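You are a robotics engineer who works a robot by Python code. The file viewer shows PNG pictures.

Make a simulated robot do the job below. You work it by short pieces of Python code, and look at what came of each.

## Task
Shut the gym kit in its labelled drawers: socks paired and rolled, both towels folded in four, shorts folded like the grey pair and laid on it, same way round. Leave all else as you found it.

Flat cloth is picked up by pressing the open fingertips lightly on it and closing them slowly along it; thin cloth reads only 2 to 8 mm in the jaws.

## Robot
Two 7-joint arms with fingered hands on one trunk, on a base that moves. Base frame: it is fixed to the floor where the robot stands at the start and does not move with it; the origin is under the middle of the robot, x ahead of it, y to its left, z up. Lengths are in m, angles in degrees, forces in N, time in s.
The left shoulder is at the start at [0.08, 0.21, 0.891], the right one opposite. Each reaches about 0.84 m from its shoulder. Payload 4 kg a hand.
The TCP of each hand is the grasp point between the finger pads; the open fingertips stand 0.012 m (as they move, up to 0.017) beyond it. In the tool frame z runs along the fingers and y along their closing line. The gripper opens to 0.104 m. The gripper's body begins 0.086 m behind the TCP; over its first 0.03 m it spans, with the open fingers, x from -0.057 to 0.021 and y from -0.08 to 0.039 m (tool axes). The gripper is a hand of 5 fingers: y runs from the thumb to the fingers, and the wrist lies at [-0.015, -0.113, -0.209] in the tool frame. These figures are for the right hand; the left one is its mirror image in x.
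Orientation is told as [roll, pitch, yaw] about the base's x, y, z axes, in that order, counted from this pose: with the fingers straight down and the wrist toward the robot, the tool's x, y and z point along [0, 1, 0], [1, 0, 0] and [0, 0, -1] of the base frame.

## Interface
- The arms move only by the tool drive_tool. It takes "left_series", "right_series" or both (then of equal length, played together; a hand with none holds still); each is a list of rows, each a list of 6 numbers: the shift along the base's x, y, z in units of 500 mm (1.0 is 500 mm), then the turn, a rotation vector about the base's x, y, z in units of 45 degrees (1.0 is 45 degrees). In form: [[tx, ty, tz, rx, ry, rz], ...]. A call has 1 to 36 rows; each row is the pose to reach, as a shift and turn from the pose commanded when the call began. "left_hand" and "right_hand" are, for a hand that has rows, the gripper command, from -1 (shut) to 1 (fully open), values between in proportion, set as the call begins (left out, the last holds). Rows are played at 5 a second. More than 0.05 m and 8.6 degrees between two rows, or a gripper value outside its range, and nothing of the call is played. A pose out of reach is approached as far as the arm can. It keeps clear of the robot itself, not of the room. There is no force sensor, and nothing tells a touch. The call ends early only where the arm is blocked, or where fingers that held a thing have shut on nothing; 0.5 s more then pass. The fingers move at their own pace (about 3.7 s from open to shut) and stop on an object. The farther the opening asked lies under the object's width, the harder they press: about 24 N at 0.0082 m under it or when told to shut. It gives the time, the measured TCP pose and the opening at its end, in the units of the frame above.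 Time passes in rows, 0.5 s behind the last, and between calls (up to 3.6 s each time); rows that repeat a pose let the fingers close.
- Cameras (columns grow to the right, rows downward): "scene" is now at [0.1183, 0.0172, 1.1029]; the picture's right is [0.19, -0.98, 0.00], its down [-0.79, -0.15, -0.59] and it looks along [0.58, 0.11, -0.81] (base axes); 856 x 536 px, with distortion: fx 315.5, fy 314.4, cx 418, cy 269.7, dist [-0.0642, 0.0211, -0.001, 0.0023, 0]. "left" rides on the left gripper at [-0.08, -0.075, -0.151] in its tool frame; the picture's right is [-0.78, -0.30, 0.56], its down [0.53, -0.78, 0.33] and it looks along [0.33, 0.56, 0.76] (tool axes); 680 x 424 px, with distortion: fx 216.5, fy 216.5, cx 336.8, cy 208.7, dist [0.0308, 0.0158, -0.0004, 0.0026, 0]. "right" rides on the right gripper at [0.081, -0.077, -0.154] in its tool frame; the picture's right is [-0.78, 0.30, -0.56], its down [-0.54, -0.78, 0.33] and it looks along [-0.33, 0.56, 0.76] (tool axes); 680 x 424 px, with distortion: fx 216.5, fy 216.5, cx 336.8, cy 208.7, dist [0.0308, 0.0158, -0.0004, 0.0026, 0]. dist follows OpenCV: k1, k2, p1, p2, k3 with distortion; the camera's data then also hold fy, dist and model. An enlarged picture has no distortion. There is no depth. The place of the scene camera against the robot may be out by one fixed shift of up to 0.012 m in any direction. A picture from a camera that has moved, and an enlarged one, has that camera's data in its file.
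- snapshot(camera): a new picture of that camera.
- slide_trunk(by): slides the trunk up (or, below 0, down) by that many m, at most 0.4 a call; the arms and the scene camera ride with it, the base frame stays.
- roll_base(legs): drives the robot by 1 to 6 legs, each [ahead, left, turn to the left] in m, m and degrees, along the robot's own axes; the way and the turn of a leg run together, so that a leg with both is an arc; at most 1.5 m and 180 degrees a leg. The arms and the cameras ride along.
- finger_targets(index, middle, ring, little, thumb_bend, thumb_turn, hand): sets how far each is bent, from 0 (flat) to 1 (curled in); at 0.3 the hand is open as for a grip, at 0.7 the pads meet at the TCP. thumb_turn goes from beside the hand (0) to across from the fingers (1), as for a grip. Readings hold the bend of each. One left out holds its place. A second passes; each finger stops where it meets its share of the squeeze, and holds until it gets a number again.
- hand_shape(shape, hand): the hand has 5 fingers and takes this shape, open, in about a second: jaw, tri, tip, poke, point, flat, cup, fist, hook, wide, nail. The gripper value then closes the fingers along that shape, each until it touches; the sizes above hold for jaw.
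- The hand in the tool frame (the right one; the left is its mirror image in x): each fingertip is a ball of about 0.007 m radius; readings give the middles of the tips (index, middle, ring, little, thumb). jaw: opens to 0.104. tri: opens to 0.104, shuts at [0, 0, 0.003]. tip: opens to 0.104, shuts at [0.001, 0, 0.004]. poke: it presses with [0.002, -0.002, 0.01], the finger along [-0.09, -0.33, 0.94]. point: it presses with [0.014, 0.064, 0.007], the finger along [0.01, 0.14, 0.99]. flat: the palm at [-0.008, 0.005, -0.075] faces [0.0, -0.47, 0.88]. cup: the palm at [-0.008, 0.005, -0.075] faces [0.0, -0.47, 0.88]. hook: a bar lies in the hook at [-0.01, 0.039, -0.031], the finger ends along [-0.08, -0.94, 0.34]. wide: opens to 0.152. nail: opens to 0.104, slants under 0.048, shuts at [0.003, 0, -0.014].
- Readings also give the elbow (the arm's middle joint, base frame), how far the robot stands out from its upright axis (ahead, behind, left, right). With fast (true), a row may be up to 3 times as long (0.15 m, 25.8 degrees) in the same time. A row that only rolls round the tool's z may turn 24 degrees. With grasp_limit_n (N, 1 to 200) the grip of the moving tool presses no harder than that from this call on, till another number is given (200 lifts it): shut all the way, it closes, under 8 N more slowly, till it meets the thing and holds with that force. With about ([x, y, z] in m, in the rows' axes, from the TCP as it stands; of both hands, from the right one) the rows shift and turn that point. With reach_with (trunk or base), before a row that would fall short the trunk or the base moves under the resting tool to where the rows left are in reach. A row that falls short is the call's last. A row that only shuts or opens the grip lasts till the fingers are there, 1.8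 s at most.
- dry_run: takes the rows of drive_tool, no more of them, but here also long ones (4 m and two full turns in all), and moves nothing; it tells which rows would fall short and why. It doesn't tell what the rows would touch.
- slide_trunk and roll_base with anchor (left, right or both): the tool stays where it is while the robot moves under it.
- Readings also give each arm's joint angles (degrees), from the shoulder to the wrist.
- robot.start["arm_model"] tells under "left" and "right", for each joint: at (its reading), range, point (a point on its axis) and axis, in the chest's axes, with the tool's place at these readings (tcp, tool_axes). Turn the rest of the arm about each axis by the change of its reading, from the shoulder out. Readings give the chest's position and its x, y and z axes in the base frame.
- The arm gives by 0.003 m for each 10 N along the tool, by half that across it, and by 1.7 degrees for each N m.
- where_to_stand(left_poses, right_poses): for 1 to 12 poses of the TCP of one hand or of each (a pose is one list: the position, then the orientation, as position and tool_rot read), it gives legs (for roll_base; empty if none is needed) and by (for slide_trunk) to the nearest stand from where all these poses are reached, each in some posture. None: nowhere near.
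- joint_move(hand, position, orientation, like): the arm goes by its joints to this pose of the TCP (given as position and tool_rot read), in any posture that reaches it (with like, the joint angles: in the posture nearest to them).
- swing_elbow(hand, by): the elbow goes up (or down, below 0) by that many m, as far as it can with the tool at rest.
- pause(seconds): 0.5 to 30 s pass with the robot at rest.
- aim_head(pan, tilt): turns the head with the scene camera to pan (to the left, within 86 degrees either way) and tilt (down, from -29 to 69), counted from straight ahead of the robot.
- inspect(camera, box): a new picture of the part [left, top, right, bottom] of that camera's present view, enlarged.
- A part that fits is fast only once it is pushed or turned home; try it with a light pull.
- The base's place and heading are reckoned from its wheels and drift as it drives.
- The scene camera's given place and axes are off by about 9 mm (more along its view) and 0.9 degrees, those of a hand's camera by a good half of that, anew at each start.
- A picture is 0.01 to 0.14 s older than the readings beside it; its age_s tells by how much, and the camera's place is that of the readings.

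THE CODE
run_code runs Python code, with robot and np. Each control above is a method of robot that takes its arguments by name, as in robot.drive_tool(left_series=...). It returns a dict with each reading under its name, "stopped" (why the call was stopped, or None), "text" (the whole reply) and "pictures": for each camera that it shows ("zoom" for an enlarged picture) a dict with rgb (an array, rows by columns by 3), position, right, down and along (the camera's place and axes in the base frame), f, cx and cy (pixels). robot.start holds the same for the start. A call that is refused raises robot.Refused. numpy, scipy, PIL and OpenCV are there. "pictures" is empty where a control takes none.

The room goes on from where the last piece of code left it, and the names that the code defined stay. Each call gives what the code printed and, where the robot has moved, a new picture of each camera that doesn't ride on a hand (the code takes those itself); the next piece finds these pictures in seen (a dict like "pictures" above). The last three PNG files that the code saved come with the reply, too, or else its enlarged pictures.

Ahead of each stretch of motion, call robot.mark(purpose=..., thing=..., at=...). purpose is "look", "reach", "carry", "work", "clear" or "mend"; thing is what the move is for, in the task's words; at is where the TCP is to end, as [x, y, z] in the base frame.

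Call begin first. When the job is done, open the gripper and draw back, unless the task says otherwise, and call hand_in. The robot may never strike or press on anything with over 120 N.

Request:
begin()

```text
The code runs in /workdir/runs/start0.
t: 0.0
left_position: [0.3743, 0.2067, 0.6475]
left_tool_rot: [0.0, 0.1, 0.0]
left_gripper_width: 0.1037
left_shape: jaw
left_bend: [0.3, 0.3, 0.3, 0.3, 0.3, 0.97]
left_fingertips: [[-0.0056, 0.0582, 0.0027], [0.0113, 0.059, 0.0045], [0.0281, 0.06, -0.0001], [0.0427, 0.058, -0.0194], [0.0005, -0.059, 0.0019]]
left_joint angles: [73.2, 43.2, -82.3, 136.9, 30.0, -99.2, 38.2]
left_elbow: [0.12, 0.411, 0.671]
right_position: [0.42, -0.0786, 0.6164]
right_tool_rot: [0.0, 0.1, 0.0]
right_gripper_width: 0.1037
right_shape: jaw
right_bend: [0.3, 0.3, 0.3, 0.3, 0.3, 0.97]
right_fingertips: [[0.0058, 0.0575, 0.0028], [-0.0109, 0.0588, 0.0042], [-0.0285, 0.0585, 0.0007], [-0.0429, 0.0568, -0.0185], [-0.0005, -0.0591, 0.002]]
right_joint angles: [-20.5, 15.4, -7.4, 120.8, -14.9, -102.2, 20.6]
right_elbow: [0.138, -0.191, 0.597]
trunk travel left (down, up): [-0.266, 0.574]
robot x, y, heading: [0.0027, 0.0043, 0.1]
stands out: [0.5, 0.27, 0.48, 0.29]
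chest position: [0.0015, 0.0006, 0.891]
chest axes: [[1.0, 0.0, -0.0017], [0.0, 1.0, -0.0007], [0.0017, 0.0007, 1.0]]
head pan, tilt: [10.7, 53.8]
at 0 s; pictures: scene
```

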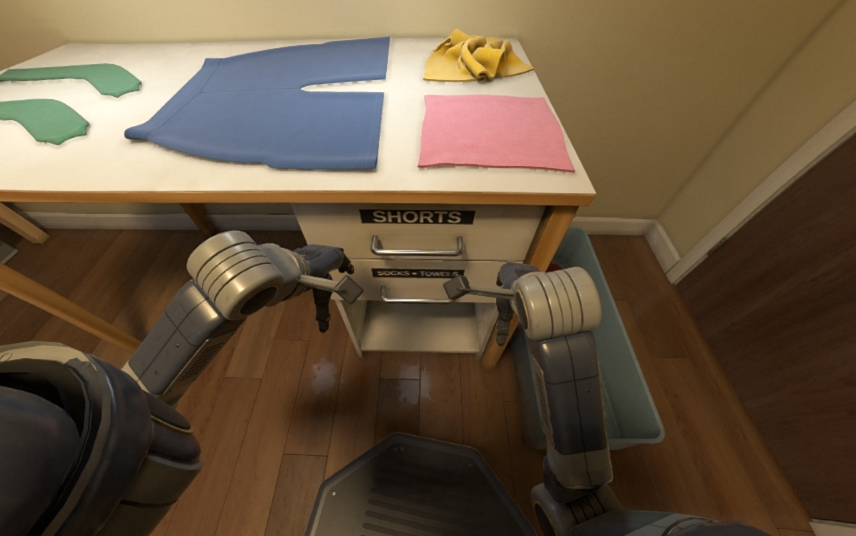

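```python
import json
print(robot.start.keys())
print({k:(v if k not in ('pictures',) else None) for k,v in robot.start.items() if k!='text'})
p=robot.start['pictures']['scene']
print({k:v for k,v in p.items() if k!='rgb'})
r=robot.inspect(camera='scene', box=[380,10,620,190])
print(r['text'])
r=robot.inspect(camera='scene', box=[100,10,420,210])
r=robot.inspect(camera='scene', box=[280,180,620,400])
```

```text
dict_keys(['stopped', 'text', 't', 'left_position', 'left_tool_rot', 'left_gripper_width', 'left_shape', 'left_bend', 'left_fingertips', 'left_joint angles', 'left_elbow', 'right_position', 'right_tool_rot', 'right_gripper_width', 'right_shape', 'right_bend', 'right_fingertips', 'right_joint angles', 'right_elbow', 'trunk travel left (down, up)', 'robot x, y, heading', 'stands out', 'chest position', 'chest axes', 'head pan, tilt', 'pictures', 'arm_model'])
{'stopped': None, 't': 0.0, 'left_position': [0.3743, 0.2067, 0.6475], 'left_tool_rot': [0.0, 0.1, 0.0], 'left_gripper_width': 0.1037, 'left_shape': 'jaw', 'left_bend': [0.3, 0.3, 0.3, 0.3, 0.3, 0.97], 'left_fingertips': [[-0.0056, 0.0582, 0.0027], [0.0113, 0.059, 0.0045], [0.0281, 0.06, -0.0001], [0.0427, 0.058, -0.0194], [0.0005, -0.059, 0.0019]], 'left_joint angles': [73.2, 43.2, -82.3, 136.9, 30.0, -99.2, 38.2], 'left_elbow': [0.12, 0.411, 0.671], 'right_position': [0.42, -0.0786, 0.6164], 'right_tool_rot': [0.0, 0.1, 0.0], 'right_gripper_width': 0.1037, 'right_shape': 'jaw', 'right_bend': [0.3, 0.3, 0.3, 0.3, 0.3, 0.97], 'right_fingertips': [[0.0058, 0.0575, 0.0028], [-0.0109, 0.0588, 0.0042], [-0.0285, 0.0585, 0.0007], [-0.0429, 0.0568, -0.0185], [-0.0005, -0.0591, 0.002]], 'right_joint angles': [-20.5, 15.4, -7.4, 120.8, -14.9, -102.2, 20.6], 'right_elbow': [0.138, -0.191, 0.597], 'trunk travel left (down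, up)': [-0.266, 0.574], 'robot x, y, heading': [0.0027, 0.0043, 0.1], 'stands out': [0.5, 0.27, 0.48, 0.29], 'chest position': [0.0015, 0.0006, 0.891], 'chest axes': [[1.0, 0.0, -0.0017], [0.0, 1.0, -0.0007], [0.0017, 0.0007, 1.0]], 'head pan, tilt': [10.7, 53.8], 'pictures': None, 'arm_model': {'left': {'at': [73.21, 43.23, -82.34, 136.89, 29.99, -99.21, 38.21], 'range': [[-107.0, 107.0], [-66.0, 124.0], [-147.0, 147.0], [2.0, 147.0], [-164.0, 164.0], [-115.0, 115.0], [-172.0, 172.0]], 'point': [[0.0784, 0.2093, 0.0704], [0.0785, 0.2094, 0.0004], [0.0964, 0.2684, -0.0651], [0.1187, 0.4101, -0.2198], [0.1518, 0.3453, -0.1541], [0.2584, 0.2206, -0.0328], [0.3006, 0.2206, -0.0886]], 'axis': [[-0.0017, -0.0007, 1.0], [0.9574, -0.2889, 0.0014], [-0.1991, -0.6562, 0.7278], [-0.0798, -0.7294, -0.6794], [-0.5222, 0.6112, -0.5948], [-0.4935, -0.7854, -0.3737], [-0.603, -0.0007, 0.7977]], 'slides': [False, False, False, False, False, False, False], 'tcp': [0.3721, 0.2058, -0.2419], 'tool_axes': [[0.0001, 1.0, 0.0009], [1.0, -0.0001, 0.0015], [0.0015, 0.0009, -1.0]]}, 'right': {'at': [-20.54, 15.38, -7.44, 120.8, -14.95, -102.21, 20.63], 'range': [[-107.0, 107.0], [-66.0, 124.0], [-147.0, 147.0], [2.0, 147.0], [-164.0, 164.0], [-115.0, 115.0], [-172.0, 172.0]], 'point': [[0.0784, -0.2107, 0.0701], [0.0785, -0.2106, 0.0001], [0.101, -0.2022, -0.0867], [0.1365, -0.1916, -0.2943], [0.1813, -0.1649, -0.2113], [0.304, -0.0947, -0.0642], [0.3462, -0.0946, -0.12]], 'axis': [[0.0017, 0.0007, -1.0], [0.3508, -0.9364, -0.0001], [0.2501, 0.0938, -0.9637], [0.4647, -0.8848, 0.0345], [0.6016, 0.3441, 0.7209], [0.2814, -0.9359, 0.2119], [0.6035, 0.0009, -0.7974]], 'slides': [False, False, False, False, False, False, False], 'tcp': [0.4179, -0.0795, -0.2732], 'tool_axes': [[-0.0005, 1.0, 0.0008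], [1.0, 0.0005, 0.0021], [0.0021, 0.0008, -1.0]]}}}
{'position': array([0.1183, 0.0172, 1.1029]), 'right': array([ 1.857e-01, -9.826e-01,  4.000e-04]), 'down': array([-0.7935, -0.1502, -0.5897]), 'along': array([ 0.5795,  0.1092, -0.8076]), 'f': 315.5, 'cx': 418.0, 'cy': 269.7, 'fy': 314.4, 'dist': array([-0.0642,  0.0211, -0.001 ,  0.0023,  0.    ]), 'model': 'radial', 'age_s': 0.112}
2.81 times; it has an f, cx and cy of its own
at 0 s; pictures: 002_zoom.png, 003_zoom.png, 004_zoom.png
```

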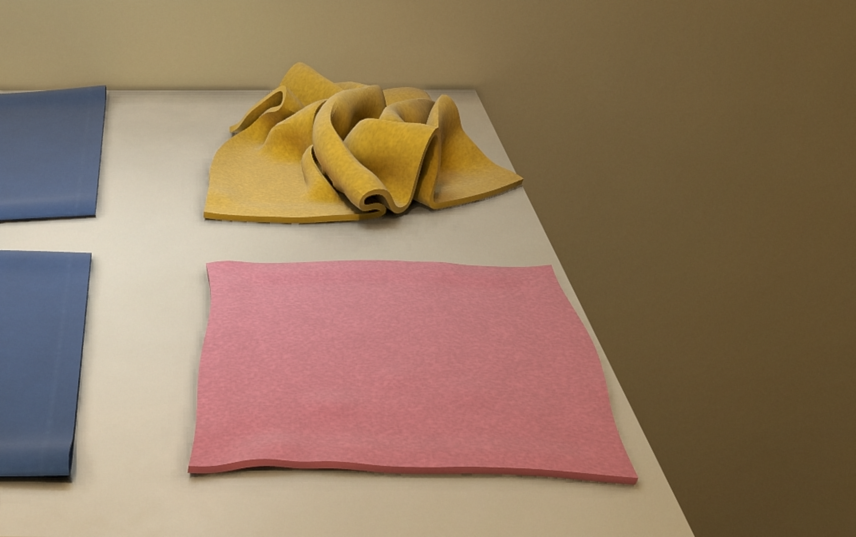

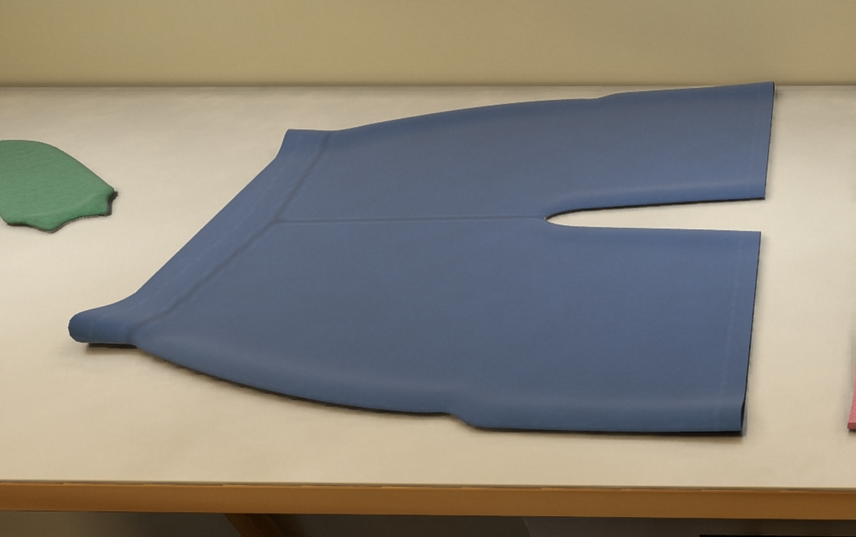

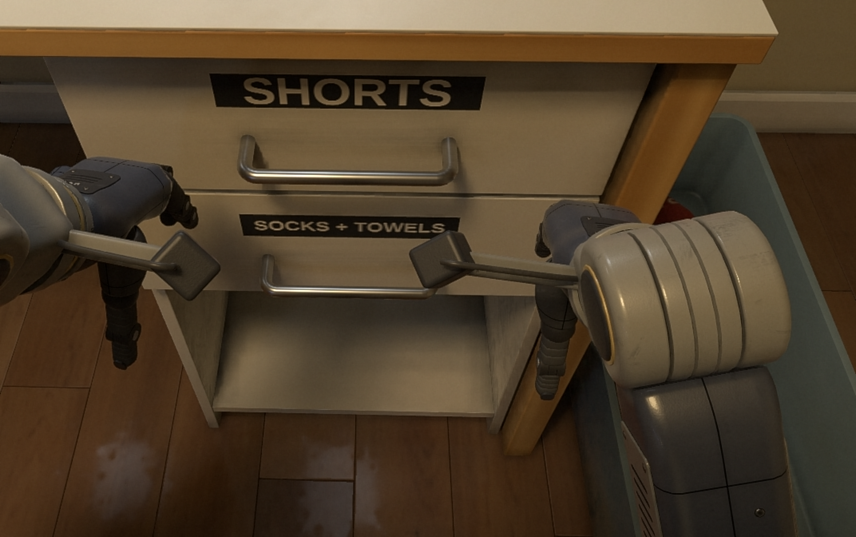

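```python
import cv2
from PIL import Image
S0=robot.start['pictures']['scene']
robot.mark(purpose='look', thing='socks and the rest of the table', at=[0.3743,0.2067,0.6475])
r=robot.aim_head(pan=45, tilt=40)
print(r['text'])
S1=robot.snapshot(camera='scene')['pictures']['scene']
print({k:v for k,v in S1.items() if k!='rgb'})
```

```text
t: 1.4
left_position: [0.374, 0.207, 0.6479]
left_tool_rot: [-0.1, 0.2, 0.0]
left_gripper_width: 0.1037
left_shape: jaw
left_bend: [0.3, 0.3, 0.3, 0.3, 0.3, 0.97]
left_fingertips: [[-0.0056, 0.0582, 0.0027], [0.0113, 0.059, 0.0045], [0.0281, 0.06, -0.0001], [0.0427, 0.058, -0.0194], [0.0005, -0.059, 0.0019]]
left_joint angles: [73.2, 43.3, -82.1, 136.9, 30.2, -99.3, 38.2]
left_elbow: [0.12, 0.411, 0.671]
right_position: [0.4195, -0.0785, 0.6164]
right_tool_rot: [-0.1, 0.1, 0.0]
right_gripper_width: 0.1037
right_shape: jaw
right_bend: [0.3, 0.3, 0.3, 0.3, 0.3, 0.97]
right_fingertips: [[0.0058, 0.0575, 0.0028], [-0.0109, 0.0588, 0.0042], [-0.0285, 0.0585, 0.0007], [-0.0429, 0.0568, -0.0185], [-0.0005, -0.0591, 0.002]]
right_joint angles: [-20.6, 15.4, -7.5, 120.8, -15.0, -102.3, 20.6]
right_elbow: [0.138, -0.191, 0.597]
trunk travel left (down, up): [-0.266, 0.574]
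robot x, y, heading: [0.0027, 0.0043, 0.1]
stands out: [0.5, 0.27, 0.48, 0.29]
chest position: [0.0015, 0.0007, 0.891]
chest axes: [[1.0, 0.0, -0.0017], [0.0, 1.0, -0.0007], [0.0017, 0.0007, 1.0]]
head pan, tilt: [44.9, 40.1]
{'position': array([0.1054, 0.0743, 1.1259]), 'right': array([ 7.064e-01, -7.078e-01, -7.000e-04]), 'down': array([-0.4572, -0.4556, -0.7638]), 'along': array([ 0.5403,  0.5399, -0.6454]), 'f': 315.5, 'cx': 418.0, 'cy': 269.7, 'fy': 314.4, 'dist': array([-0.0642,  0.0211, -0.001 ,  0.0023,  0.    ]), 'model': 'radial', 'age_s': 0.119}
at 1 s; pictures: scene
```

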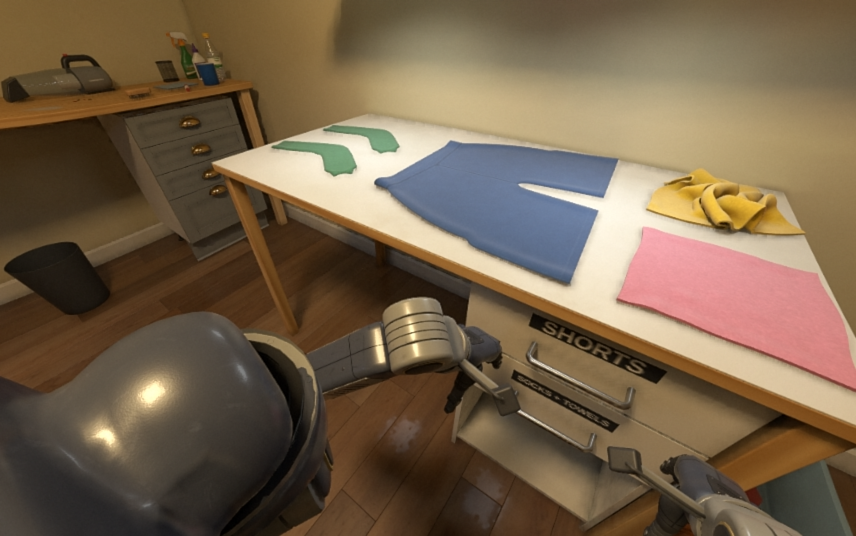

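```python
def save(p,name):
    Image.fromarray(np.asarray(p['rgb']).astype(np.uint8)).save(name)
L0=robot.snapshot(camera='left')['pictures']['left']
R0=robot.snapshot(camera='right')['pictures']['right']
Z1=robot.inspect(camera='scene', box=[250,100,430,200])['pictures']['zoom']
save(L0,'L0.png'); save(R0,'R0.png'); save(Z1,'Z1.png')
for p in (L0,R0,Z1): print({k:v for k,v in p.items() if k!='rgb'})
```

```text
{'position': array([0.3001, 0.1269, 0.7988]), 'right': array([-0.2986, -0.7769, -0.5543]), 'down': array([-0.7777,  0.5348, -0.3305]), 'along': array([ 0.5532,  0.3325, -0.7639]), 'f': 216.5, 'cx': 336.8, 'cy': 208.7, 'fy': 216.5, 'dist': array([ 0.0308,  0.0158, -0.0004,  0.0026,  0.    ]), 'model': 'radial', 'age_s': 0.116}
{'position': array([0.3424, 0.0031, 0.7701]), 'right': array([ 0.2976, -0.7751,  0.5575]), 'down': array([-0.7778, -0.5354, -0.329 ]), 'along': array([ 0.5534, -0.3357, -0.7622]), 'f': 216.5, 'cx': 336.8, 'cy': 208.7, 'fy': 216.5, 'dist': array([ 0.0308,  0.0158, -0.0004,  0.0026,  0.    ]), 'model': 'radial', 'age_s': 0.129}
{'position': array([0.1054, 0.0743, 1.1259]), 'right': array([ 7.064e-01, -7.078e-01, -7.000e-04]), 'down': array([-0.4572, -0.4556, -0.7638]), 'along': array([ 0.5403,  0.5399, -0.6454]), 'f': 1450.4, 'cx': 800.9, 'cy': 833.8, 'age_s': 0.119}
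at 1 s; pictures: L0.png, R0.png, Z1.png
```

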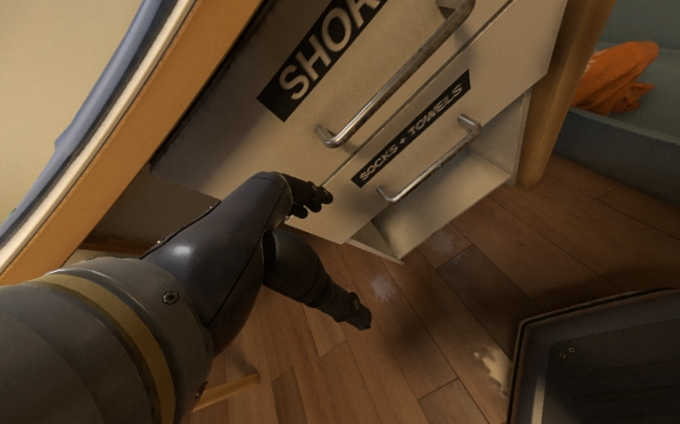

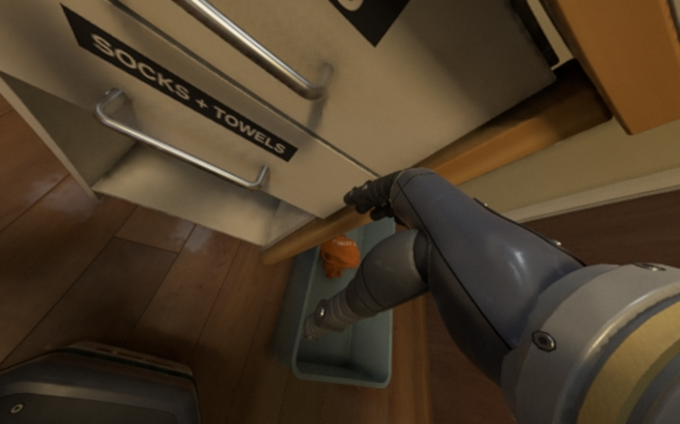

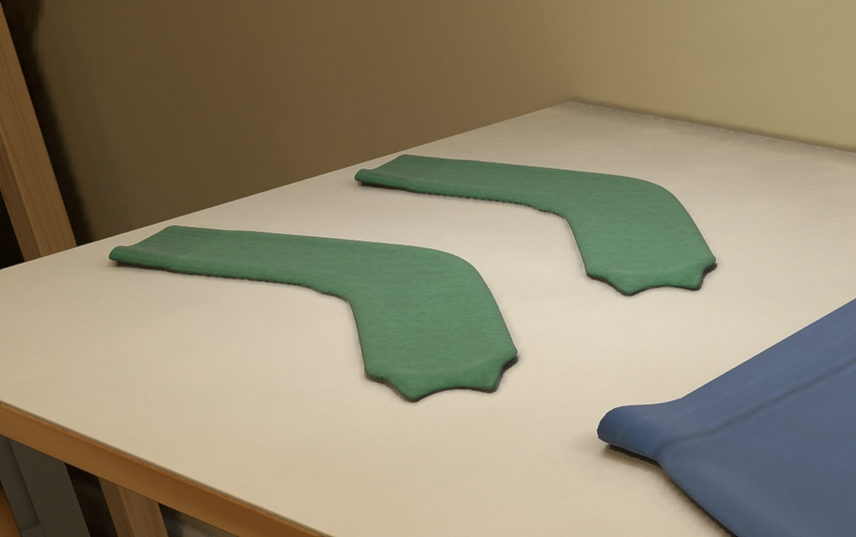

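```python
from scipy.spatial.transform import Rotation as Rot
def Kof(p):
    return np.array([[p['f'],0,p['cx']],[0,p.get('fy',p['f']),p['cy']],[0,0,1.]])
def Dof(p):
    d=p.get('dist',None)
    return np.zeros(5) if d is None else np.array(d,float)
def Rof(p):
    M=np.array([p['right'],p['down'],p['along']],float)
    u,s,vt=np.linalg.svd(M); return u@vt
def ray(p,uv):
    n=cv2.undistortPointsIter(np.array([[uv]],float),Kof(p),Dof(p),None,None,(cv2.TERM_CRITERIA_COUNT|cv2.TERM_CRITERIA_EPS,100,1e-9))[0,0]
    d=Rof(p).T@np.array([n[0],n[1],1.]); return np.array(p['position'],float), d/np.linalg.norm(d)
def onz(p,uv,z):
    o,d=ray(p,uv); return o+d*(z-o[2])/d[2]
def onx(p,uv,x):
    o,d=ray(p,uv); return o+d*(x-o[0])/d[0]
def proj(p,P):
    P=np.atleast_2d(np.array(P,float)); Q=(P-np.array(p['position']))@Rof(p).T
    uv,_=cv2.projectPoints(Q,np.zeros(3),np.zeros(3),Kof(p),Dof(p)); return uv[:,0]
def tri(*obs):
    A=np.zeros((3,3));b=np.zeros(3);rs=[]
    for p,uv in obs:
        o,d=ray(p,uv);M=np.eye(3)-np.outer(d,d);A+=M;b+=M@o;rs.append((o,M))
    X=np.linalg.solve(A,b)
    return X.round(4),[round(float(np.linalg.norm(M@(X-o))),4) for o,M in rs]
np.set_printoptions(precision=4,suppress=True)
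def crop(p,box,s,name):
    im=np.asarray(p['rgb'])[box[1]:box[3],box[0]:box[2]]
    im=cv2.resize(im,None,fx=s,fy=s,interpolation=cv2.INTER_CUBIC)
    Image.fromarray(im).save(name)
print('label2 TL',tri((S0,(371.5,268.5)),(L0,(351,180)),(R0,(62,5))))
print('label2 TR',tri((S0,(464,269.5)),(L0,(469,70)),(R0,(298,148))))
print('label2 BR',tri((S0,(463,277.5)),(L0,(471,88)),(R0,(288,162))))
print('label2 BL',tri((S0,(373,277)),(L0,(361,188)),(R0,(79,45))))
print('label1 BL',tri((S0,(362,222.5)),(L0,(284,122))))
print('label1 TL',tri((S0,(359.5,209)),(L0,(257,98))))
print('label1 BR',tri((S0,(473,223.5)),(R0,(375,47))))
print('cab foot L',tri((S0,(361,358)),(L0,(402,264)),(R0,(97,197))))
print('h2 left corner',tri((S0,(384,299)),(L0,(391,200)),(R0,(101,116))))
print('h2 right corner',tri((S0,(452,300)),(L0,(477,130)),(R0,(254,186))))
print('h1 left corner',tri((S0,(374,251)),(L0,(334,142))))
print('h1 right corner',tri((S0,(462,253)),(R0,(313,93))))
print('table corner', tri((S0,(595,194)),(R0,(631,134))))
```

```text
label2 TL (array([0.5031, 0.1927, 0.5552]), [0.0061, 0.0023, 0.0046])
label2 TR (array([ 0.5484, -0.0076,  0.5414]), [0.0063, 0.0025, 0.0061])
label2 BR (array([ 0.5513, -0.0093,  0.5047]), [0.0054, 0.0029, 0.0036])
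label2 BL (array([0.5033, 0.193 , 0.5228]), [0.0064, 0.0029, 0.0038])
label1 BL (array([0.4973, 0.1919, 0.6938]), [0.0, 0.0])
label1 TL (array([0.5003, 0.1928, 0.7239]), [0.0002, 0.0002])
label1 BR (array([ 0.52  , -0.0068,  0.7055]), [0.0018, 0.0018])
cab foot L (array([ 0.5241,  0.3303, -0.0969]), [0.0139, 0.0121, 0.0051])
h2 left corner (array([0.4766, 0.1664, 0.4795]), [0.0073, 0.0062, 0.0012])
h2 right corner (array([0.514 , 0.0087, 0.4584]), [0.005, 0.0041, 0.001])
h1 left corner (array([0.454 , 0.1607, 0.6717]), [0.0008, 0.0008])
h1 right corner (array([0.4696, 0.007 , 0.6816]), [0.0006, 0.0006])
table corner (array([ 0.5463, -0.1885,  0.7768]), [0.0041, 0.0041])
at 1 s; pictures: none, as the robot has not moved
```

```python
ZS=robot.inspect(camera='scene', box=[470,280,720,480])['pictures']['zoom']
ZL=robot.inspect(camera='left', box=[240,0,560,220])['pictures']['zoom']
ZR=robot.inspect(camera='right', box=[40,0,400,230])['pictures']['zoom']
for p in (ZS,ZL,ZR): print(p['rgb'].shape)
```

```text
(537, 856, 3)
(423, 680, 3)
(423, 680, 3)
at 1 s; pictures: 011_zoom.png, 012_zoom.png, 013_zoom.png
```

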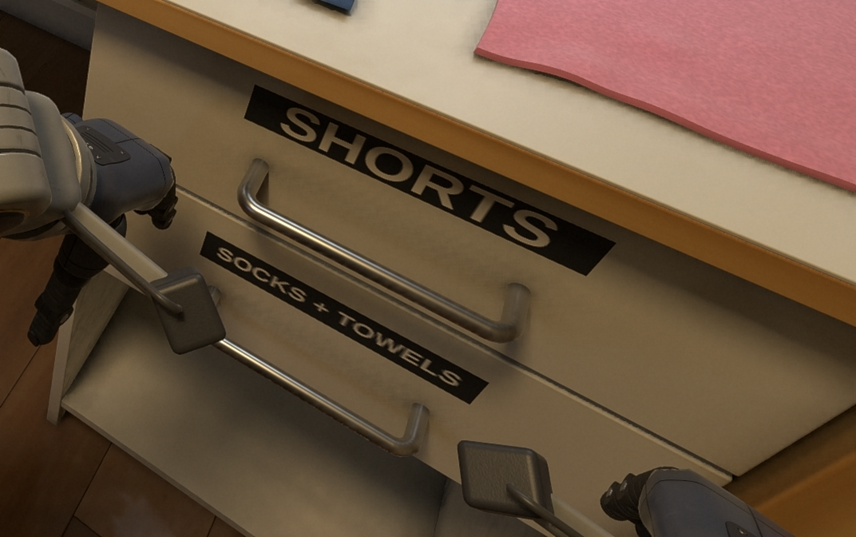

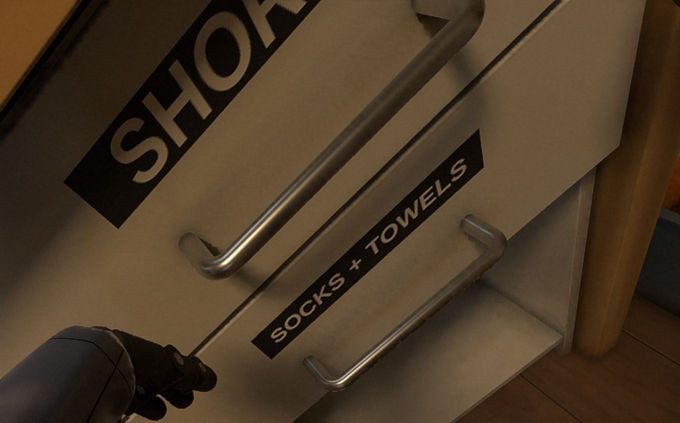

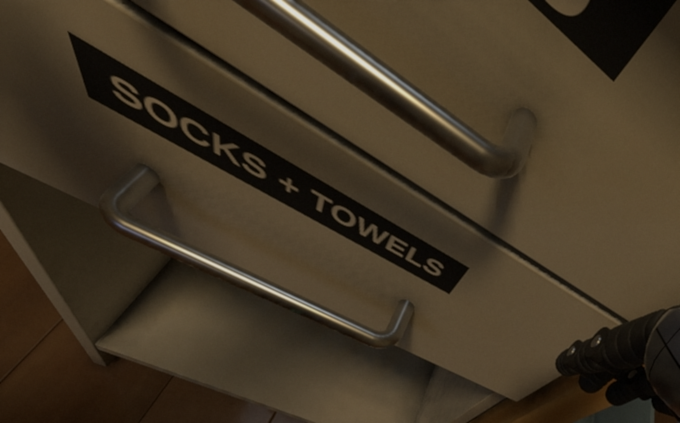

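```python
from scipy.optimize import least_squares
def corr(p,e):
    # e: 3 shift (camera axes), 3 rotvec (camera axes)
    q=dict(p); R=Rof(p)
    q['position']=np.array(p['position'])+R.T@e[:3]
    R2=Rot.from_rotvec(e[3:]).as_matrix().T@R
    q['right'],q['down'],q['along']=R2
    return q
names=['x0','y0','th','l1u','l1zt','l1zb','l2u','l2zt','l2zb','h1z','h2z','hu','hd','fw','zg','zb','tu','td','tz','cu','cd']
init=[0.51,0.09,0.19,0.1,0.72,0.69,0.1,0.55,0.52,0.66,0.47,0.08,0.04,0.22,0.6,0.42,0.28,0.02,0.775,0.22,0.02]
def W(g,u,d,z):
    th=g['th']; return np.array([g['x0']+d*np.cos(th)-u*np.sin(th), g['y0']+d*np.sin(th)+u*np.cos(th), z])
def pts(g):
    return dict(
    l1TL=W(g,g['l1u'],0,g['l1zt']),l1BL=W(g,g['l1u'],0,g['l1zb']),l1TR=W(g,-g['l1u'],0,g['l1zt']),l1BR=W(g,-g['l1u'],0,g['l1zb']),
    l2TL=W(g,g['l2u'],0,g['l2zt']),l2BL=W(g,g['l2u'],0,g['l2zb']),l2TR=W(g,-g['l2u'],0,g['l2zt']),l2BR=W(g,-g['l2u'],0,g['l2zb']),
    h1L=W(g,g['hu'],0,g['h1z']),h1R=W(g,-g['hu'],0,g['h1z']),h2L=W(g,g['hu'],0,g['h2z']),h2R=W(g,-g['hu'],0,g['h2z']),
    c1L=W(g,g['hu']-.003,-g['hd']+.003,g['h1z']),c1R=W(g,-g['hu']+.003,-g['hd']+.003,g['h1z']),c2L=W(g,g['hu']-.003,-g['hd']+.003,g['h2z']),c2R=W(g,-g['hu']+.003,-g['hd']+.003,g['h2z']),
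    gR=W(g,-g['fw'],0,g['zg']), bR=W(g,-g['fw'],0,g['zb']), bL=W(g,g['fw'],0,g['zb']),
    tc=W(g,-g['tu'],-g['td'],g['tz']), fL=W(g,g['cu'],g['cd'],0), fR=W(g,-g['cu'],g['cd'],0))
obs=[('s',ZS,'l1TL',(255,85)),('s',ZS,'l1BL',(244,118)),('s',ZS,'l1TR',(616,242)),('s',ZS,'l1BR',(586,276)),
('s',ZS,'l2TL',(207,231)),('s',ZS,'l2BL',(200,254)),('s',ZS,'l2TR',(489,382)),('s',ZS,'l2BR',(470,404)),
('s',ZS,'h1L',(260,167)),('s',ZS,'h1R',(518,292)),('s',ZS,'h2R',(420,411)),('s',ZS,'c1L',(249,203)),('s',ZS,'c1R',(503,332)),('s',ZS,'c2R',(405,448)),('s',ZS,'gR',(735,478)),('s',ZS,'fL',(48,420)),
('l',ZL,'l1TL',(64,182)),('l',ZL,'l1BL',(118,229)),('l',ZL,'l2TL',(251,342)),('l',ZL,'l2BL',(271,359)),('l',ZL,'l2TR',(479,128)),('l',ZL,'l2BR',(483,167)),
('l',ZL,'h1L',(189,243)),('l',ZL,'h2L',(311,362)),('l',ZL,'h2R',(469,224)),('l',ZL,'c1L',(216,268)),('l',ZL,'c2L',(336,383)),('l',ZL,'c2R',(497,244)),('l',ZL,'bR',(619,146)),('l',ZL,'fR',(570,353)),
('r',ZR,'l1BR',(614,81)),('r',ZR,'l2TL',(68,31)),('r',ZR,'l2BL',(88,96)),('r',ZR,'l2TR',(468,269)),('r',ZR,'l2BR',(449,293)),
('r',ZR,'h1R',(521,124)),('r',ZR,'h2L',(147,178)),('r',ZR,'h2R',(406,305)),('r',ZR,'c1R',(502,162)),('r',ZR,'c2L',(112,213)),('r',ZR,'c2R',(385,339)),('r',ZR,'bR',(516,401)),('r',ZR,'fL',(97,364)),
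('s',S0,'tc',(595,194)),('s',S0,'l1TL',(359.5,209)),('s',S0,'l1BR',(473,223.5)),('s',S0,'fL',(361,358)),('l',L0,'bL',(341,244))]
def res(x):
    g=dict(zip(names,x[:len(names)])); E=x[len(names):].reshape(3,6); P=pts(g); out=[]
    for c,p,n,uv in obs:
        q=corr(p,E['slr'.index(c)]); out+=list((proj(q,P[n])[0]-uv)/p['f']/0.003)
    out+=list(E[0,:3]/0.007)+list(E[0,3:]/np.radians(0.6))
    for i in (1,2): out+=list(E[i,:3]/0.003)+list(E[i,3:]/np.radians(0.35))
    out+=[(g['td']-0.02)/0.05]
    return np.array(out)
sol=least_squares(res,np.r_[init,np.zeros(18)],loss='soft_l1')
G=dict(zip(names,sol.x[:len(names)])); E=sol.x[len(names):].reshape(3,6)
print({k:round(v,4) for k,v in G.items()}, np.degrees(G['th'])); print(E[:,:3],np.degrees(E[:,3:]))
rr=res(sol.x)
for i,o in enumerate(obs):
    if np.abs(rr[2*i:2*i+2]).max()>1.2: print(o[0],o[2],rr[2*i:2*i+2])
```

```text
{'x0': np.float64(0.5195), 'y0': np.float64(0.0913), 'th': np.float64(0.1623), 'l1u': np.float64(0.101), 'l1zt': np.float64(0.7311), 'l1zb': np.float64(0.6976), 'l2u': np.float64(0.1005), 'l2zt': np.float64(0.5613), 'l2zb': np.float64(0.5281), 'h1z': np.float64(0.6601), 'h2z': np.float64(0.4887), 'hu': np.float64(0.081), 'hd': np.float64(0.0358), 'fw': np.float64(0.2181), 'zg': np.float64(0.5961), 'zb': np.float64(0.4274), 'tu': np.float64(0.2757), 'td': np.float64(0.02), 'tz': np.float64(0.7899), 'cu': np.float64(0.2135), 'cd': np.float64(0.0143)} 9.298466361968467
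[[ 0.0075  0.0011 -0.0006]
 [ 0.0005 -0.001  -0.0147]
 [-0.0021  0.0009  0.0023]] [[ 0.8604 -0.4229 -0.0262]
 [-0.0743  0.0366  0.0406]
 [ 0.5076 -0.0288 -0.0224]]
s c1L [-0.4626 -1.3455]
l h2R [-1.3968 -0.7318]
l c2L [-1.7448  1.073 ]
r h1R [ 1.3613 -0.1931]
r h2L [ 0.3454 -2.1456]
r c2L [3.3728 0.5733]
s l1BR [0.0705 1.4999]
l bL [1.2528 0.6956]
at 1 s; pictures: none, as the robot has not moved
```

```python
def ortho(p,z,xr,yr,res=0.0015,name=None,grid=0.05,T=None,marks=None):
    # picture: up=+x, left=+y.  T: optional function mapping (N,3) pts to base frame
    xs=np.arange(xr[1],xr[0],-res); ys=np.arange(yr[1],yr[0],-res)
    X,Y=np.meshgrid(xs,ys,indexing='ij'); P=np.c_[X.ravel(),Y.ravel(),np.full(X.size,z)]
    if T is not None: P=T(P)
    Q=(P-np.array(p['position']))@Rof(p).T
    x=Q[:,0]/Q[:,2]; y=Q[:,1]/Q[:,2]; k=Dof(p); r2=x*x+y*y
    rad=1+k[0]*r2+k[1]*r2**2+k[4]*r2**3
    xd=x*rad+2*k[2]*x*y+k[3]*(r2+2*x*x); yd=y*rad+k[2]*(r2+2*y*y)+2*k[3]*x*y
    K=Kof(p); u=K[0,0]*xd+K[0,2]; v=K[1,1]*yd+K[1,2]
    bad=(Q[:,2]<0.01)|(r2>6); u[bad]=-10; v[bad]=-10
    im=cv2.remap(np.asarray(p['rgb']),u.reshape(X.shape).astype(np.float32),v.reshape(X.shape).astype(np.float32),cv2.INTER_CUBIC)
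    raw=im.copy()
    if grid:
        ov=im.copy()
        for gx in np.arange(np.ceil(xr[0]/grid)*grid,xr[1],grid):
            r=int(round((xr[1]-gx)/res)); cv2.line(ov,(0,r),(im.shape[1],r),(0,0,0),1)
        for gy in np.arange(np.ceil(yr[0]/grid)*grid,yr[1],grid):
            c=int(round((yr[1]-gy)/res)); cv2.line(ov,(c,0),(c,im.shape[0]),(0,0,0),1)
        im=cv2.addWeighted(ov,0.25,im,0.75,0)
        for gx in np.arange(np.ceil(xr[0]/grid)*grid,xr[1],grid):
            r=int(round((xr[1]-gx)/res)); cv2.putText(im,'%.2f'%gx,(2,r-2),cv2.FONT_HERSHEY_SIMPLEX,0.38,(255,0,0),1,cv2.LINE_AA)
        st=1 if grid/res>40 else 2
        for gy in np.arange(np.ceil(yr[0]/grid/st)*grid*st,yr[1],grid*st):
            c=int(round((yr[1]-gy)/res)); cv2.putText(im,'%.2f'%gy,(c-14,11),cv2.FONT_HERSHEY_SIMPLEX,0.38,(255,0,0),1,cv2.LINE_AA)
    if marks is not None:
        for m in marks:
            cv2.circle(im,(int(round((yr[1]-m[1])/res)),int(round((xr[1]-m[0])/res))),3,(0,255,255),-1)
    if name: Image.fromarray(im).save(name)
    return raw
S0c=corr(S0,E[0]); S1c=corr(S1,E[0])
for p,uvs in ((S0c,[(0,190),(595,194),(518,38),(68,43)]),(S1c,[(212,162),(855,418),(370,114),(785,192)])):
    print([onz(p,uv,0.785).round(3) for uv in uvs])
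ortho(S0c,0.785,(0.2,1.3),(-0.35,1.45),name='o0.png'); ortho(S1c,0.785,(0.2,1.3),(-0.35,1.45),name='o1.png');
```

```text
[array([0.386, 0.779, 0.785]), array([ 0.551, -0.187,  0.785]), array([ 1.274, -0.072,  0.785]), array([1.023, 1.31 , 0.785])]
[array([0.32 , 1.199, 0.785]), array([ 0.556, -0.155,  0.785]), array([1.027, 1.304, 0.785]), array([ 1.28 , -0.075,  0.785])]
at 1 s; pictures: o0.png, o1.png
```

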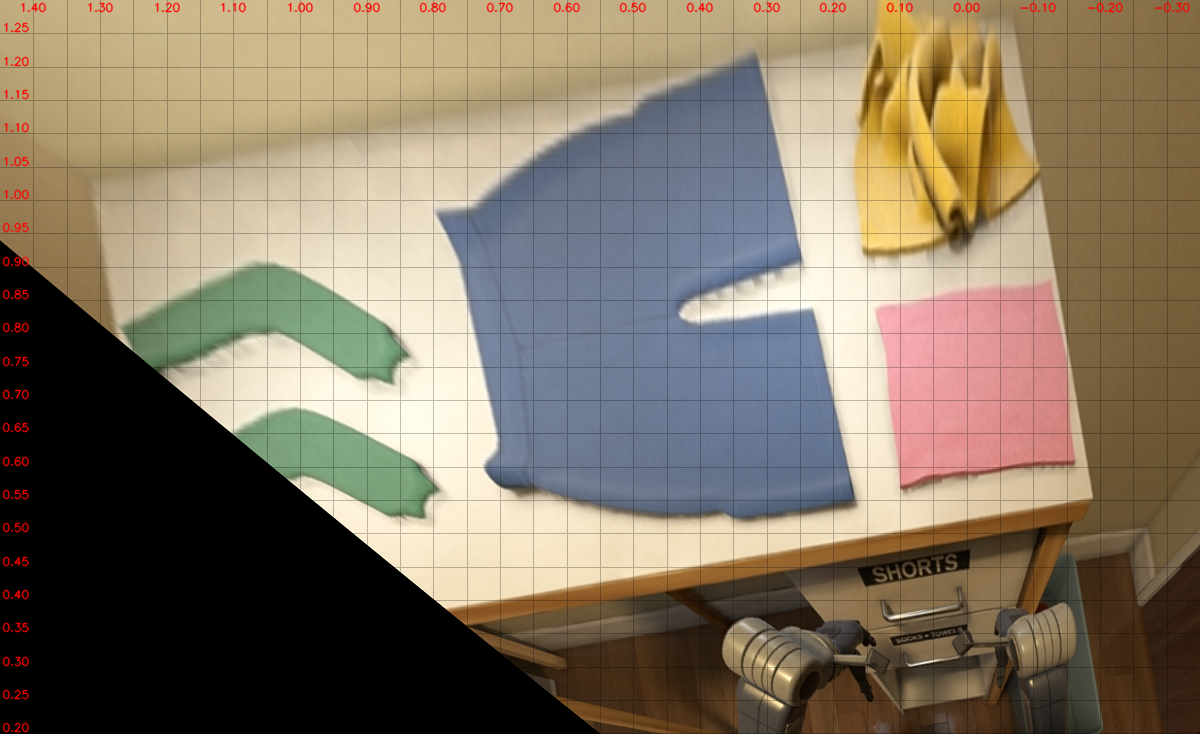

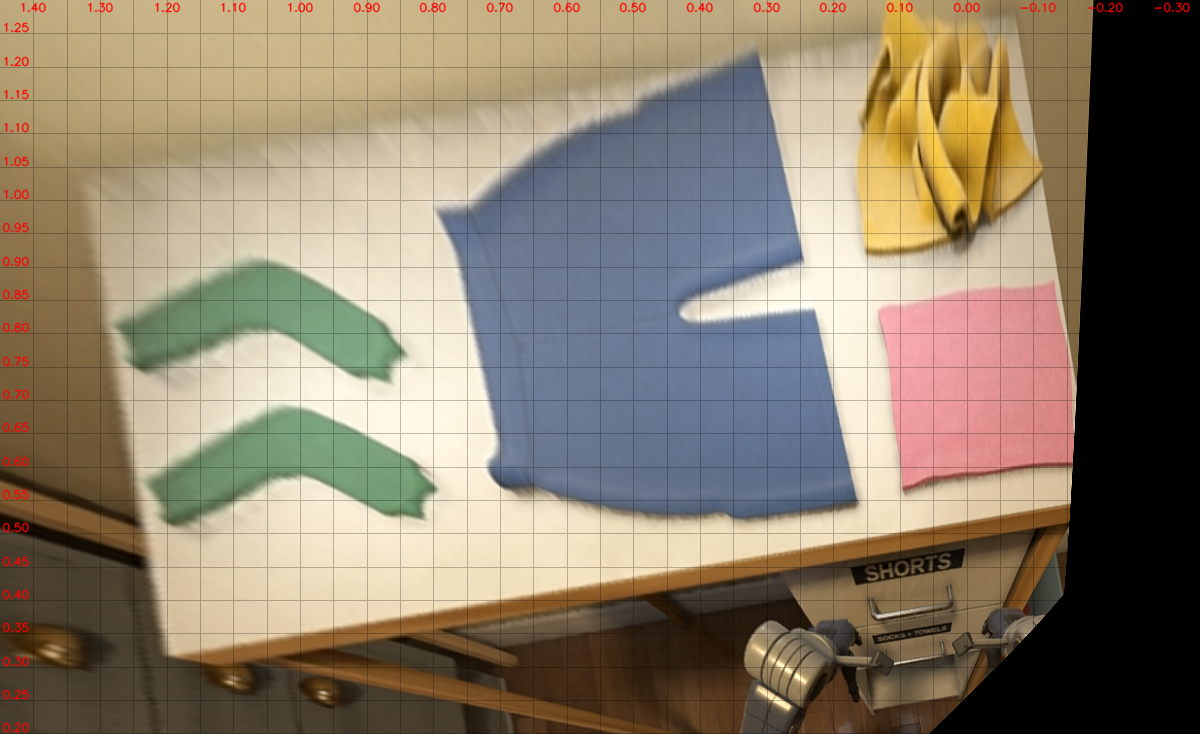

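```python
RT0=np.array([[0,1,0],[1,0,0],[0,0,-1.]]).T
def rpy2R(rpy): return Rot.from_euler('xyz',rpy,degrees=True).as_matrix()@RT0
def R2rpy(R): return Rot.from_matrix(R@RT0.T).as_euler('xyz',degrees=True)
ST={}
CMD={}
def upd(r,sync=False):
    for k,v in r.items():
        if k not in('pictures','text'): ST[k]=v
    if sync:
        for h in('left','right'): CMD[h]=(np.array(ST[h+'_position']),rpy2R(ST[h+'_tool_rot']))
    return r
def brief(hs=('left','right')):
    print('t',ST['t'],'stopped',ST['stopped'],'base',ST['robot x, y, heading'],'chest',ST['chest position'])
    for h in hs: print(' ',h,ST[h+'_position'],ST[h+'_tool_rot'],'w',ST[h+'_gripper_width'],'q',ST[h+'_joint angles'],'elbow',ST[h+'_elbow'])
def snap(c='scene'): return robot.snapshot(camera=c)['pictures'][c]
def zoom(box,c='scene'): return robot.inspect(camera=c,box=[int(b) for b in box])['pictures']['zoom']
robot.mark(purpose='reach', thing='SHORTS drawer', at=[0.374,0.207,0.948])
upd(robot.slide_trunk(by=0.30),True)
upd(robot.aim_head(pan=25,tilt=36),True); brief()
S2=snap()
print({k:v for k,v in S2.items() if k!='rgb'})
```

```text
t 6.7 stopped None base [0.0027, 0.0043, 0.1] chest [0.002, 0.0009, 1.1909]
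  left [0.3749, 0.2067, 0.9473] [-0.1, 0.2, 0.0] w 0.1037 q [73.1, 43.1, -82.2, 136.8, 30.0, -99.3, 38.2] elbow [0.12, 0.41, 0.97]
  right [0.4204, -0.0781, 0.9165] [-0.1, 0.1, 0.0] w 0.1037 q [-20.3, 15.5, -7.7, 120.8, -14.9, -102.4, 20.7] elbow [0.138, -0.191, 0.897]
{'position': array([0.1298, 0.0468, 1.4334]), 'right': array([ 0.4248, -0.9053, -0.0001]), 'down': array([-0.5332, -0.2501, -0.8082]), 'along': array([ 0.7316,  0.3433, -0.5889]), 'f': 315.5, 'cx': 418.0, 'cy': 269.7, 'fy': 314.4, 'dist': array([-0.0642,  0.0211, -0.001 ,  0.0023,  0.    ]), 'model': 'radial', 'age_s': 0.119}
at 7 s; pictures: scene
```

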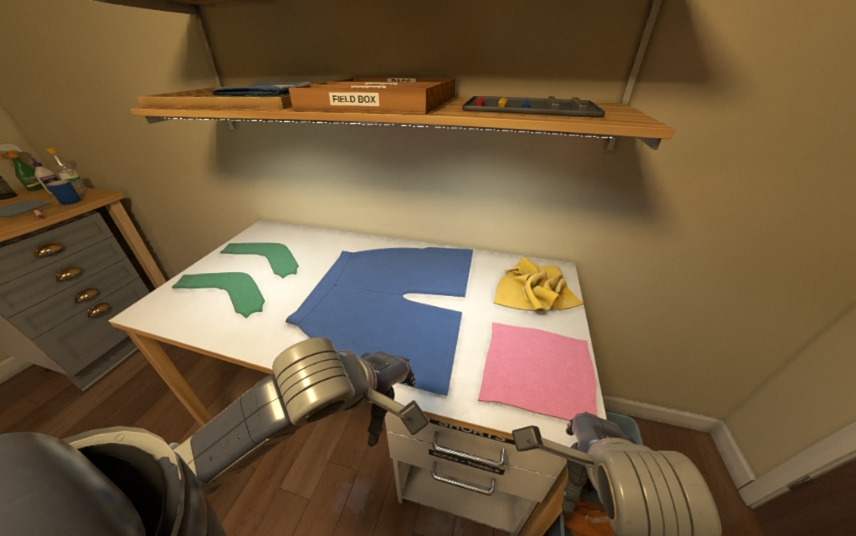

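```python
Z2a=zoom([440,230,640,440]); Z2b=zoom([110,50,470,150]); Z2c=zoom([100,200,480,400])
```

```text
at 7 s; pictures: 018_zoom.png, 019_zoom.png, 020_zoom.png
```

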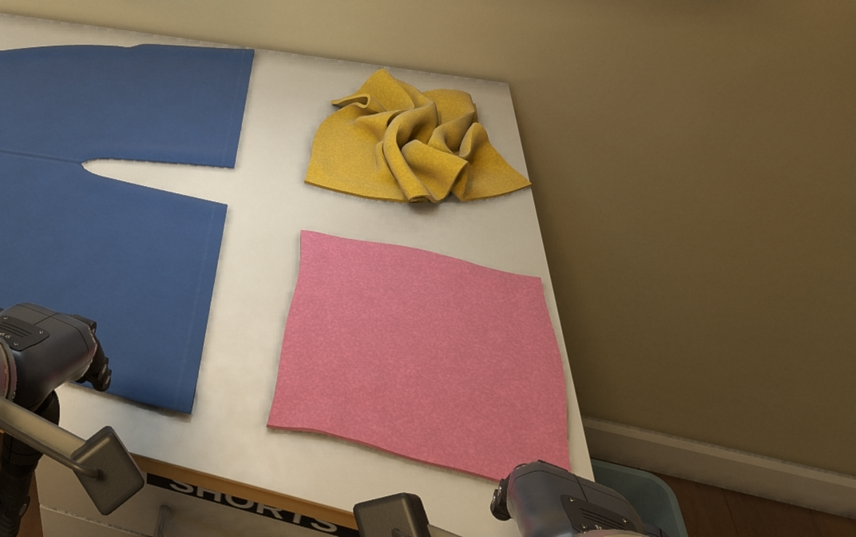

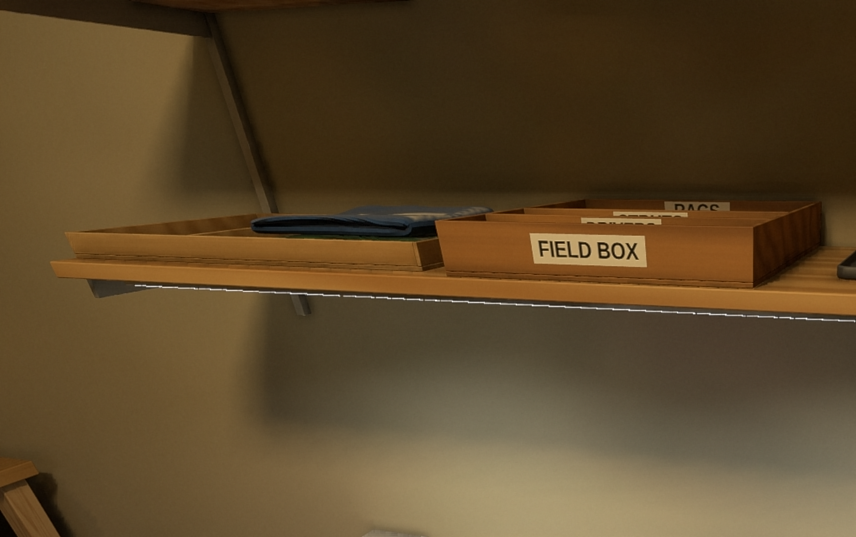

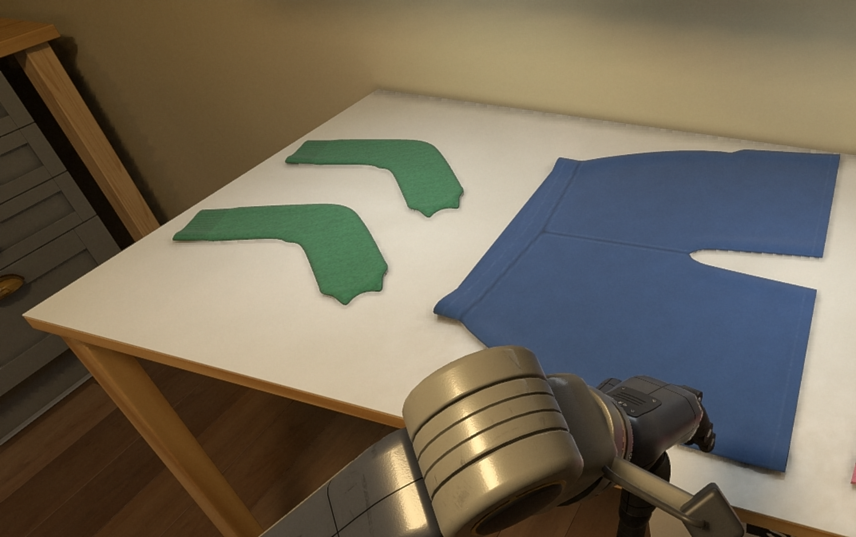

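```python
import os
print(os.listdir('.'))
im=Image.open('002_zoom.png'); print(im.info)
```

```text
['now.json', '.link', 'Z1.png', '.new', 'R0.png', '.mark', 'o0.png', '.shown', 'o1.png', 'printed.txt', 'pics', 'L0.png']
Traceback (most recent call last):
  File "code10", line 4, in <module>
    im=Image.open('002_zoom.png'); print(im.info)
FileNotFoundError: [Errno 2] No such file or directory: '002_zoom.png'
at 7 s; pictures: none, as the robot has not moved
```

```python
print(sorted(os.listdir('pics')))
im=Image.open('pics/002_zoom.png'); print(im.info)
```

```text
['000_left.json', '000_left.png', '000_right.json', '000_right.png', '000_scene.json', '000_scene.png', '001_scene.json', '001_scene.png', '002_zoom.json', '002_zoom.png', '003_zoom.json', '003_zoom.png', '004_zoom.json', '004_zoom.png', '006_scene.json', '006_scene.png', '007_scene.json', '007_scene.png', '008_left.json', '008_left.png', '009_right.json', '009_right.png', '010_zoom.json', '010_zoom.png', '011_zoom.json', '011_zoom.png', '012_zoom.json', '012_zoom.png', '013_zoom.json', '013_zoom.png', '016_scene.json', '016_scene.png', '017_scene.json', '017_scene.png', '018_zoom.json', '018_zoom.png', '019_zoom.json', '019_zoom.png', '020_zoom.json', '020_zoom.png']
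{}
at 7 s; pictures: none, as the robot has not moved
```

```python
def load(n):
    d=json.load(open('pics/%s.json'%n)); d['rgb']=np.array(Image.open('pics/%s.png'%n).convert('RGB')); return d
Za=load('002_zoom'); Zb=load('003_zoom'); print({k:v for k,v in Za.items() if k!='rgb'})
for e in (np.zeros(6),E[0]):
    c=lambda p:corr(p,e)
    print('tbl BR',tri((c(Za),(475,90)),(c(Z2a),(509,83))))
    print('tbl BL',tri((c(Z1),(571,101)),(c(Z2c),(379,89))))
    print('tbl FL',tri((c(S1),(212,162)),(c(Z2c),(23,315))))
    print('pink FL',tri((c(Za),(189,467)),(c(Z2a),(267,425))))
    print('pink BL',tri((c(Za),(206,263)),(c(Z2a),(301,231))))
    print('pink BR',tri((c(Za),(552,266)),(c(Z2a),(541,278))))
    print('yel FL',tri((c(Za),(204,213)),(c(Z2a),(305,180))))
    print('yel FR',tri((c(Za),(523,177)),(c(Z2a),(531,183))))
    print('yel top',tri((c(Za),(299,63)),(c(Z2a),(384,68))))
    print('yel mid',tri((c(Za),(438,128)),(c(Z2a),(468,161))))
    print('sh hem1',tri((c(Zb),(761,231)),(c(Z2a),(227,205))))
    print('sh hem2',tri((c(Zb),(765,198)),(c(Z2a),(235,167))))
    print('sh hem3',tri((c(Zb),(774,82)),(c(Z2a),(254,49))))
    print('sh waist mid',tri((c(Zb),(277,222)),(c(Z2c),(545,232))))
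    print('sh waist far',tri((c(Zb),(288,130)),(c(Z2c),(558,158))))
    print('sock toe',tri((c(Z1),(414,400)),(c(Z2c),(345,304))))
    print()
```

```text
{'position': [0.1183, 0.0172, 1.1029], 'right': [0.1857, -0.9826, 0.0004], 'down': [-0.7935, -0.1502, -0.5897], 'along': [0.5795, 0.1092, -0.8076], 'f': 885.4, 'cx': 189.4, 'cy': 761.9, 'age_s': 0.112}
tbl BR (array([ 1.2139, -0.0702,  0.7857]), [0.0047, 0.0047])
tbl BL (array([0.989 , 1.2532, 0.7787]), [0.0021, 0.0021])
tbl FL (array([0.3085, 1.1468, 0.7851]), [0.0007, 0.0007])
pink FL (array([0.5265, 0.0925, 0.8078]), [0.002, 0.002])
pink BL (array([0.7759, 0.1262, 0.8   ]), [0.0029, 0.0029])
pink BR (array([ 0.817 , -0.1193,  0.8   ]), [0.0036, 0.0036])
yel FL (array([0.8679, 0.1441, 0.7951]), [0.0029, 0.0029])
yel FR (array([ 0.977 , -0.105 ,  0.7974]), [0.0038, 0.0038])
yel top (array([1.1075, 0.0983, 0.8281]), [0.0043, 0.0043])
yel mid (array([ 0.9242, -0.026 ,  0.8445]), [0.0035, 0.0035])
sh hem1 (array([0.7848, 0.2151, 0.796 ]), [0.0018, 0.0018])
sh hem2 (array([0.8605, 0.2305, 0.7897]), [0.0027, 0.0027])
sh hem3 (array([1.1348, 0.2901, 0.7921]), [0.0025, 0.0025])
sh waist mid (array([0.7343, 0.6271, 0.7914]), [0.0016, 0.0016])
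sh waist far (array([0.9099, 0.7311, 0.7937]), [0.0013, 0.0013])
sock toe (array([0.5014, 0.7766, 0.7877]), [0.0007, 0.0007])

tbl BR (array([ 1.2222, -0.0672,  0.7986]), [0.0016, 0.0016])
tbl BL (array([0.9904, 1.2577, 0.8007]), [0.0027, 0.0027])
tbl FL (array([0.3086, 1.1376, 0.8034]), [0.0005, 0.0005])
pink FL (array([0.5401, 0.0928, 0.8065]), [0.0003, 0.0003])
pink BL (array([0.7881, 0.1277, 0.8057]), [0.001, 0.001])
pink BR (array([ 0.8283, -0.1192,  0.8055]), [0.0006, 0.0006])
yel FL (array([0.8795, 0.1461, 0.8028]), [0.0008, 0.0008])
yel FR (array([ 0.9872, -0.1036,  0.806 ]), [0.0007, 0.0007])
yel top (array([1.1161, 0.1006, 0.8406]), [0.0018, 0.0018])
yel mid (array([ 0.9338, -0.0252,  0.853 ]), [0.0008, 0.0008])
sh hem1 (array([0.7967, 0.2174, 0.8025]), [0.0002, 0.0002])
sh hem2 (array([0.8721, 0.2332, 0.7978]), [0.001, 0.001])
sh hem3 (array([1.1436, 0.2935, 0.8062]), [0.0004, 0.0004])
sh waist mid (array([0.7431, 0.6324, 0.8012]), [0.0015, 0.0015])
sh waist far (array([0.9176, 0.7365, 0.8077]), [0.0009, 0.0009])
sock toe (array([0.5058, 0.7784, 0.7991]), [0.0002, 0.0002])
at 7 s; pictures: none, as the robot has not moved
```

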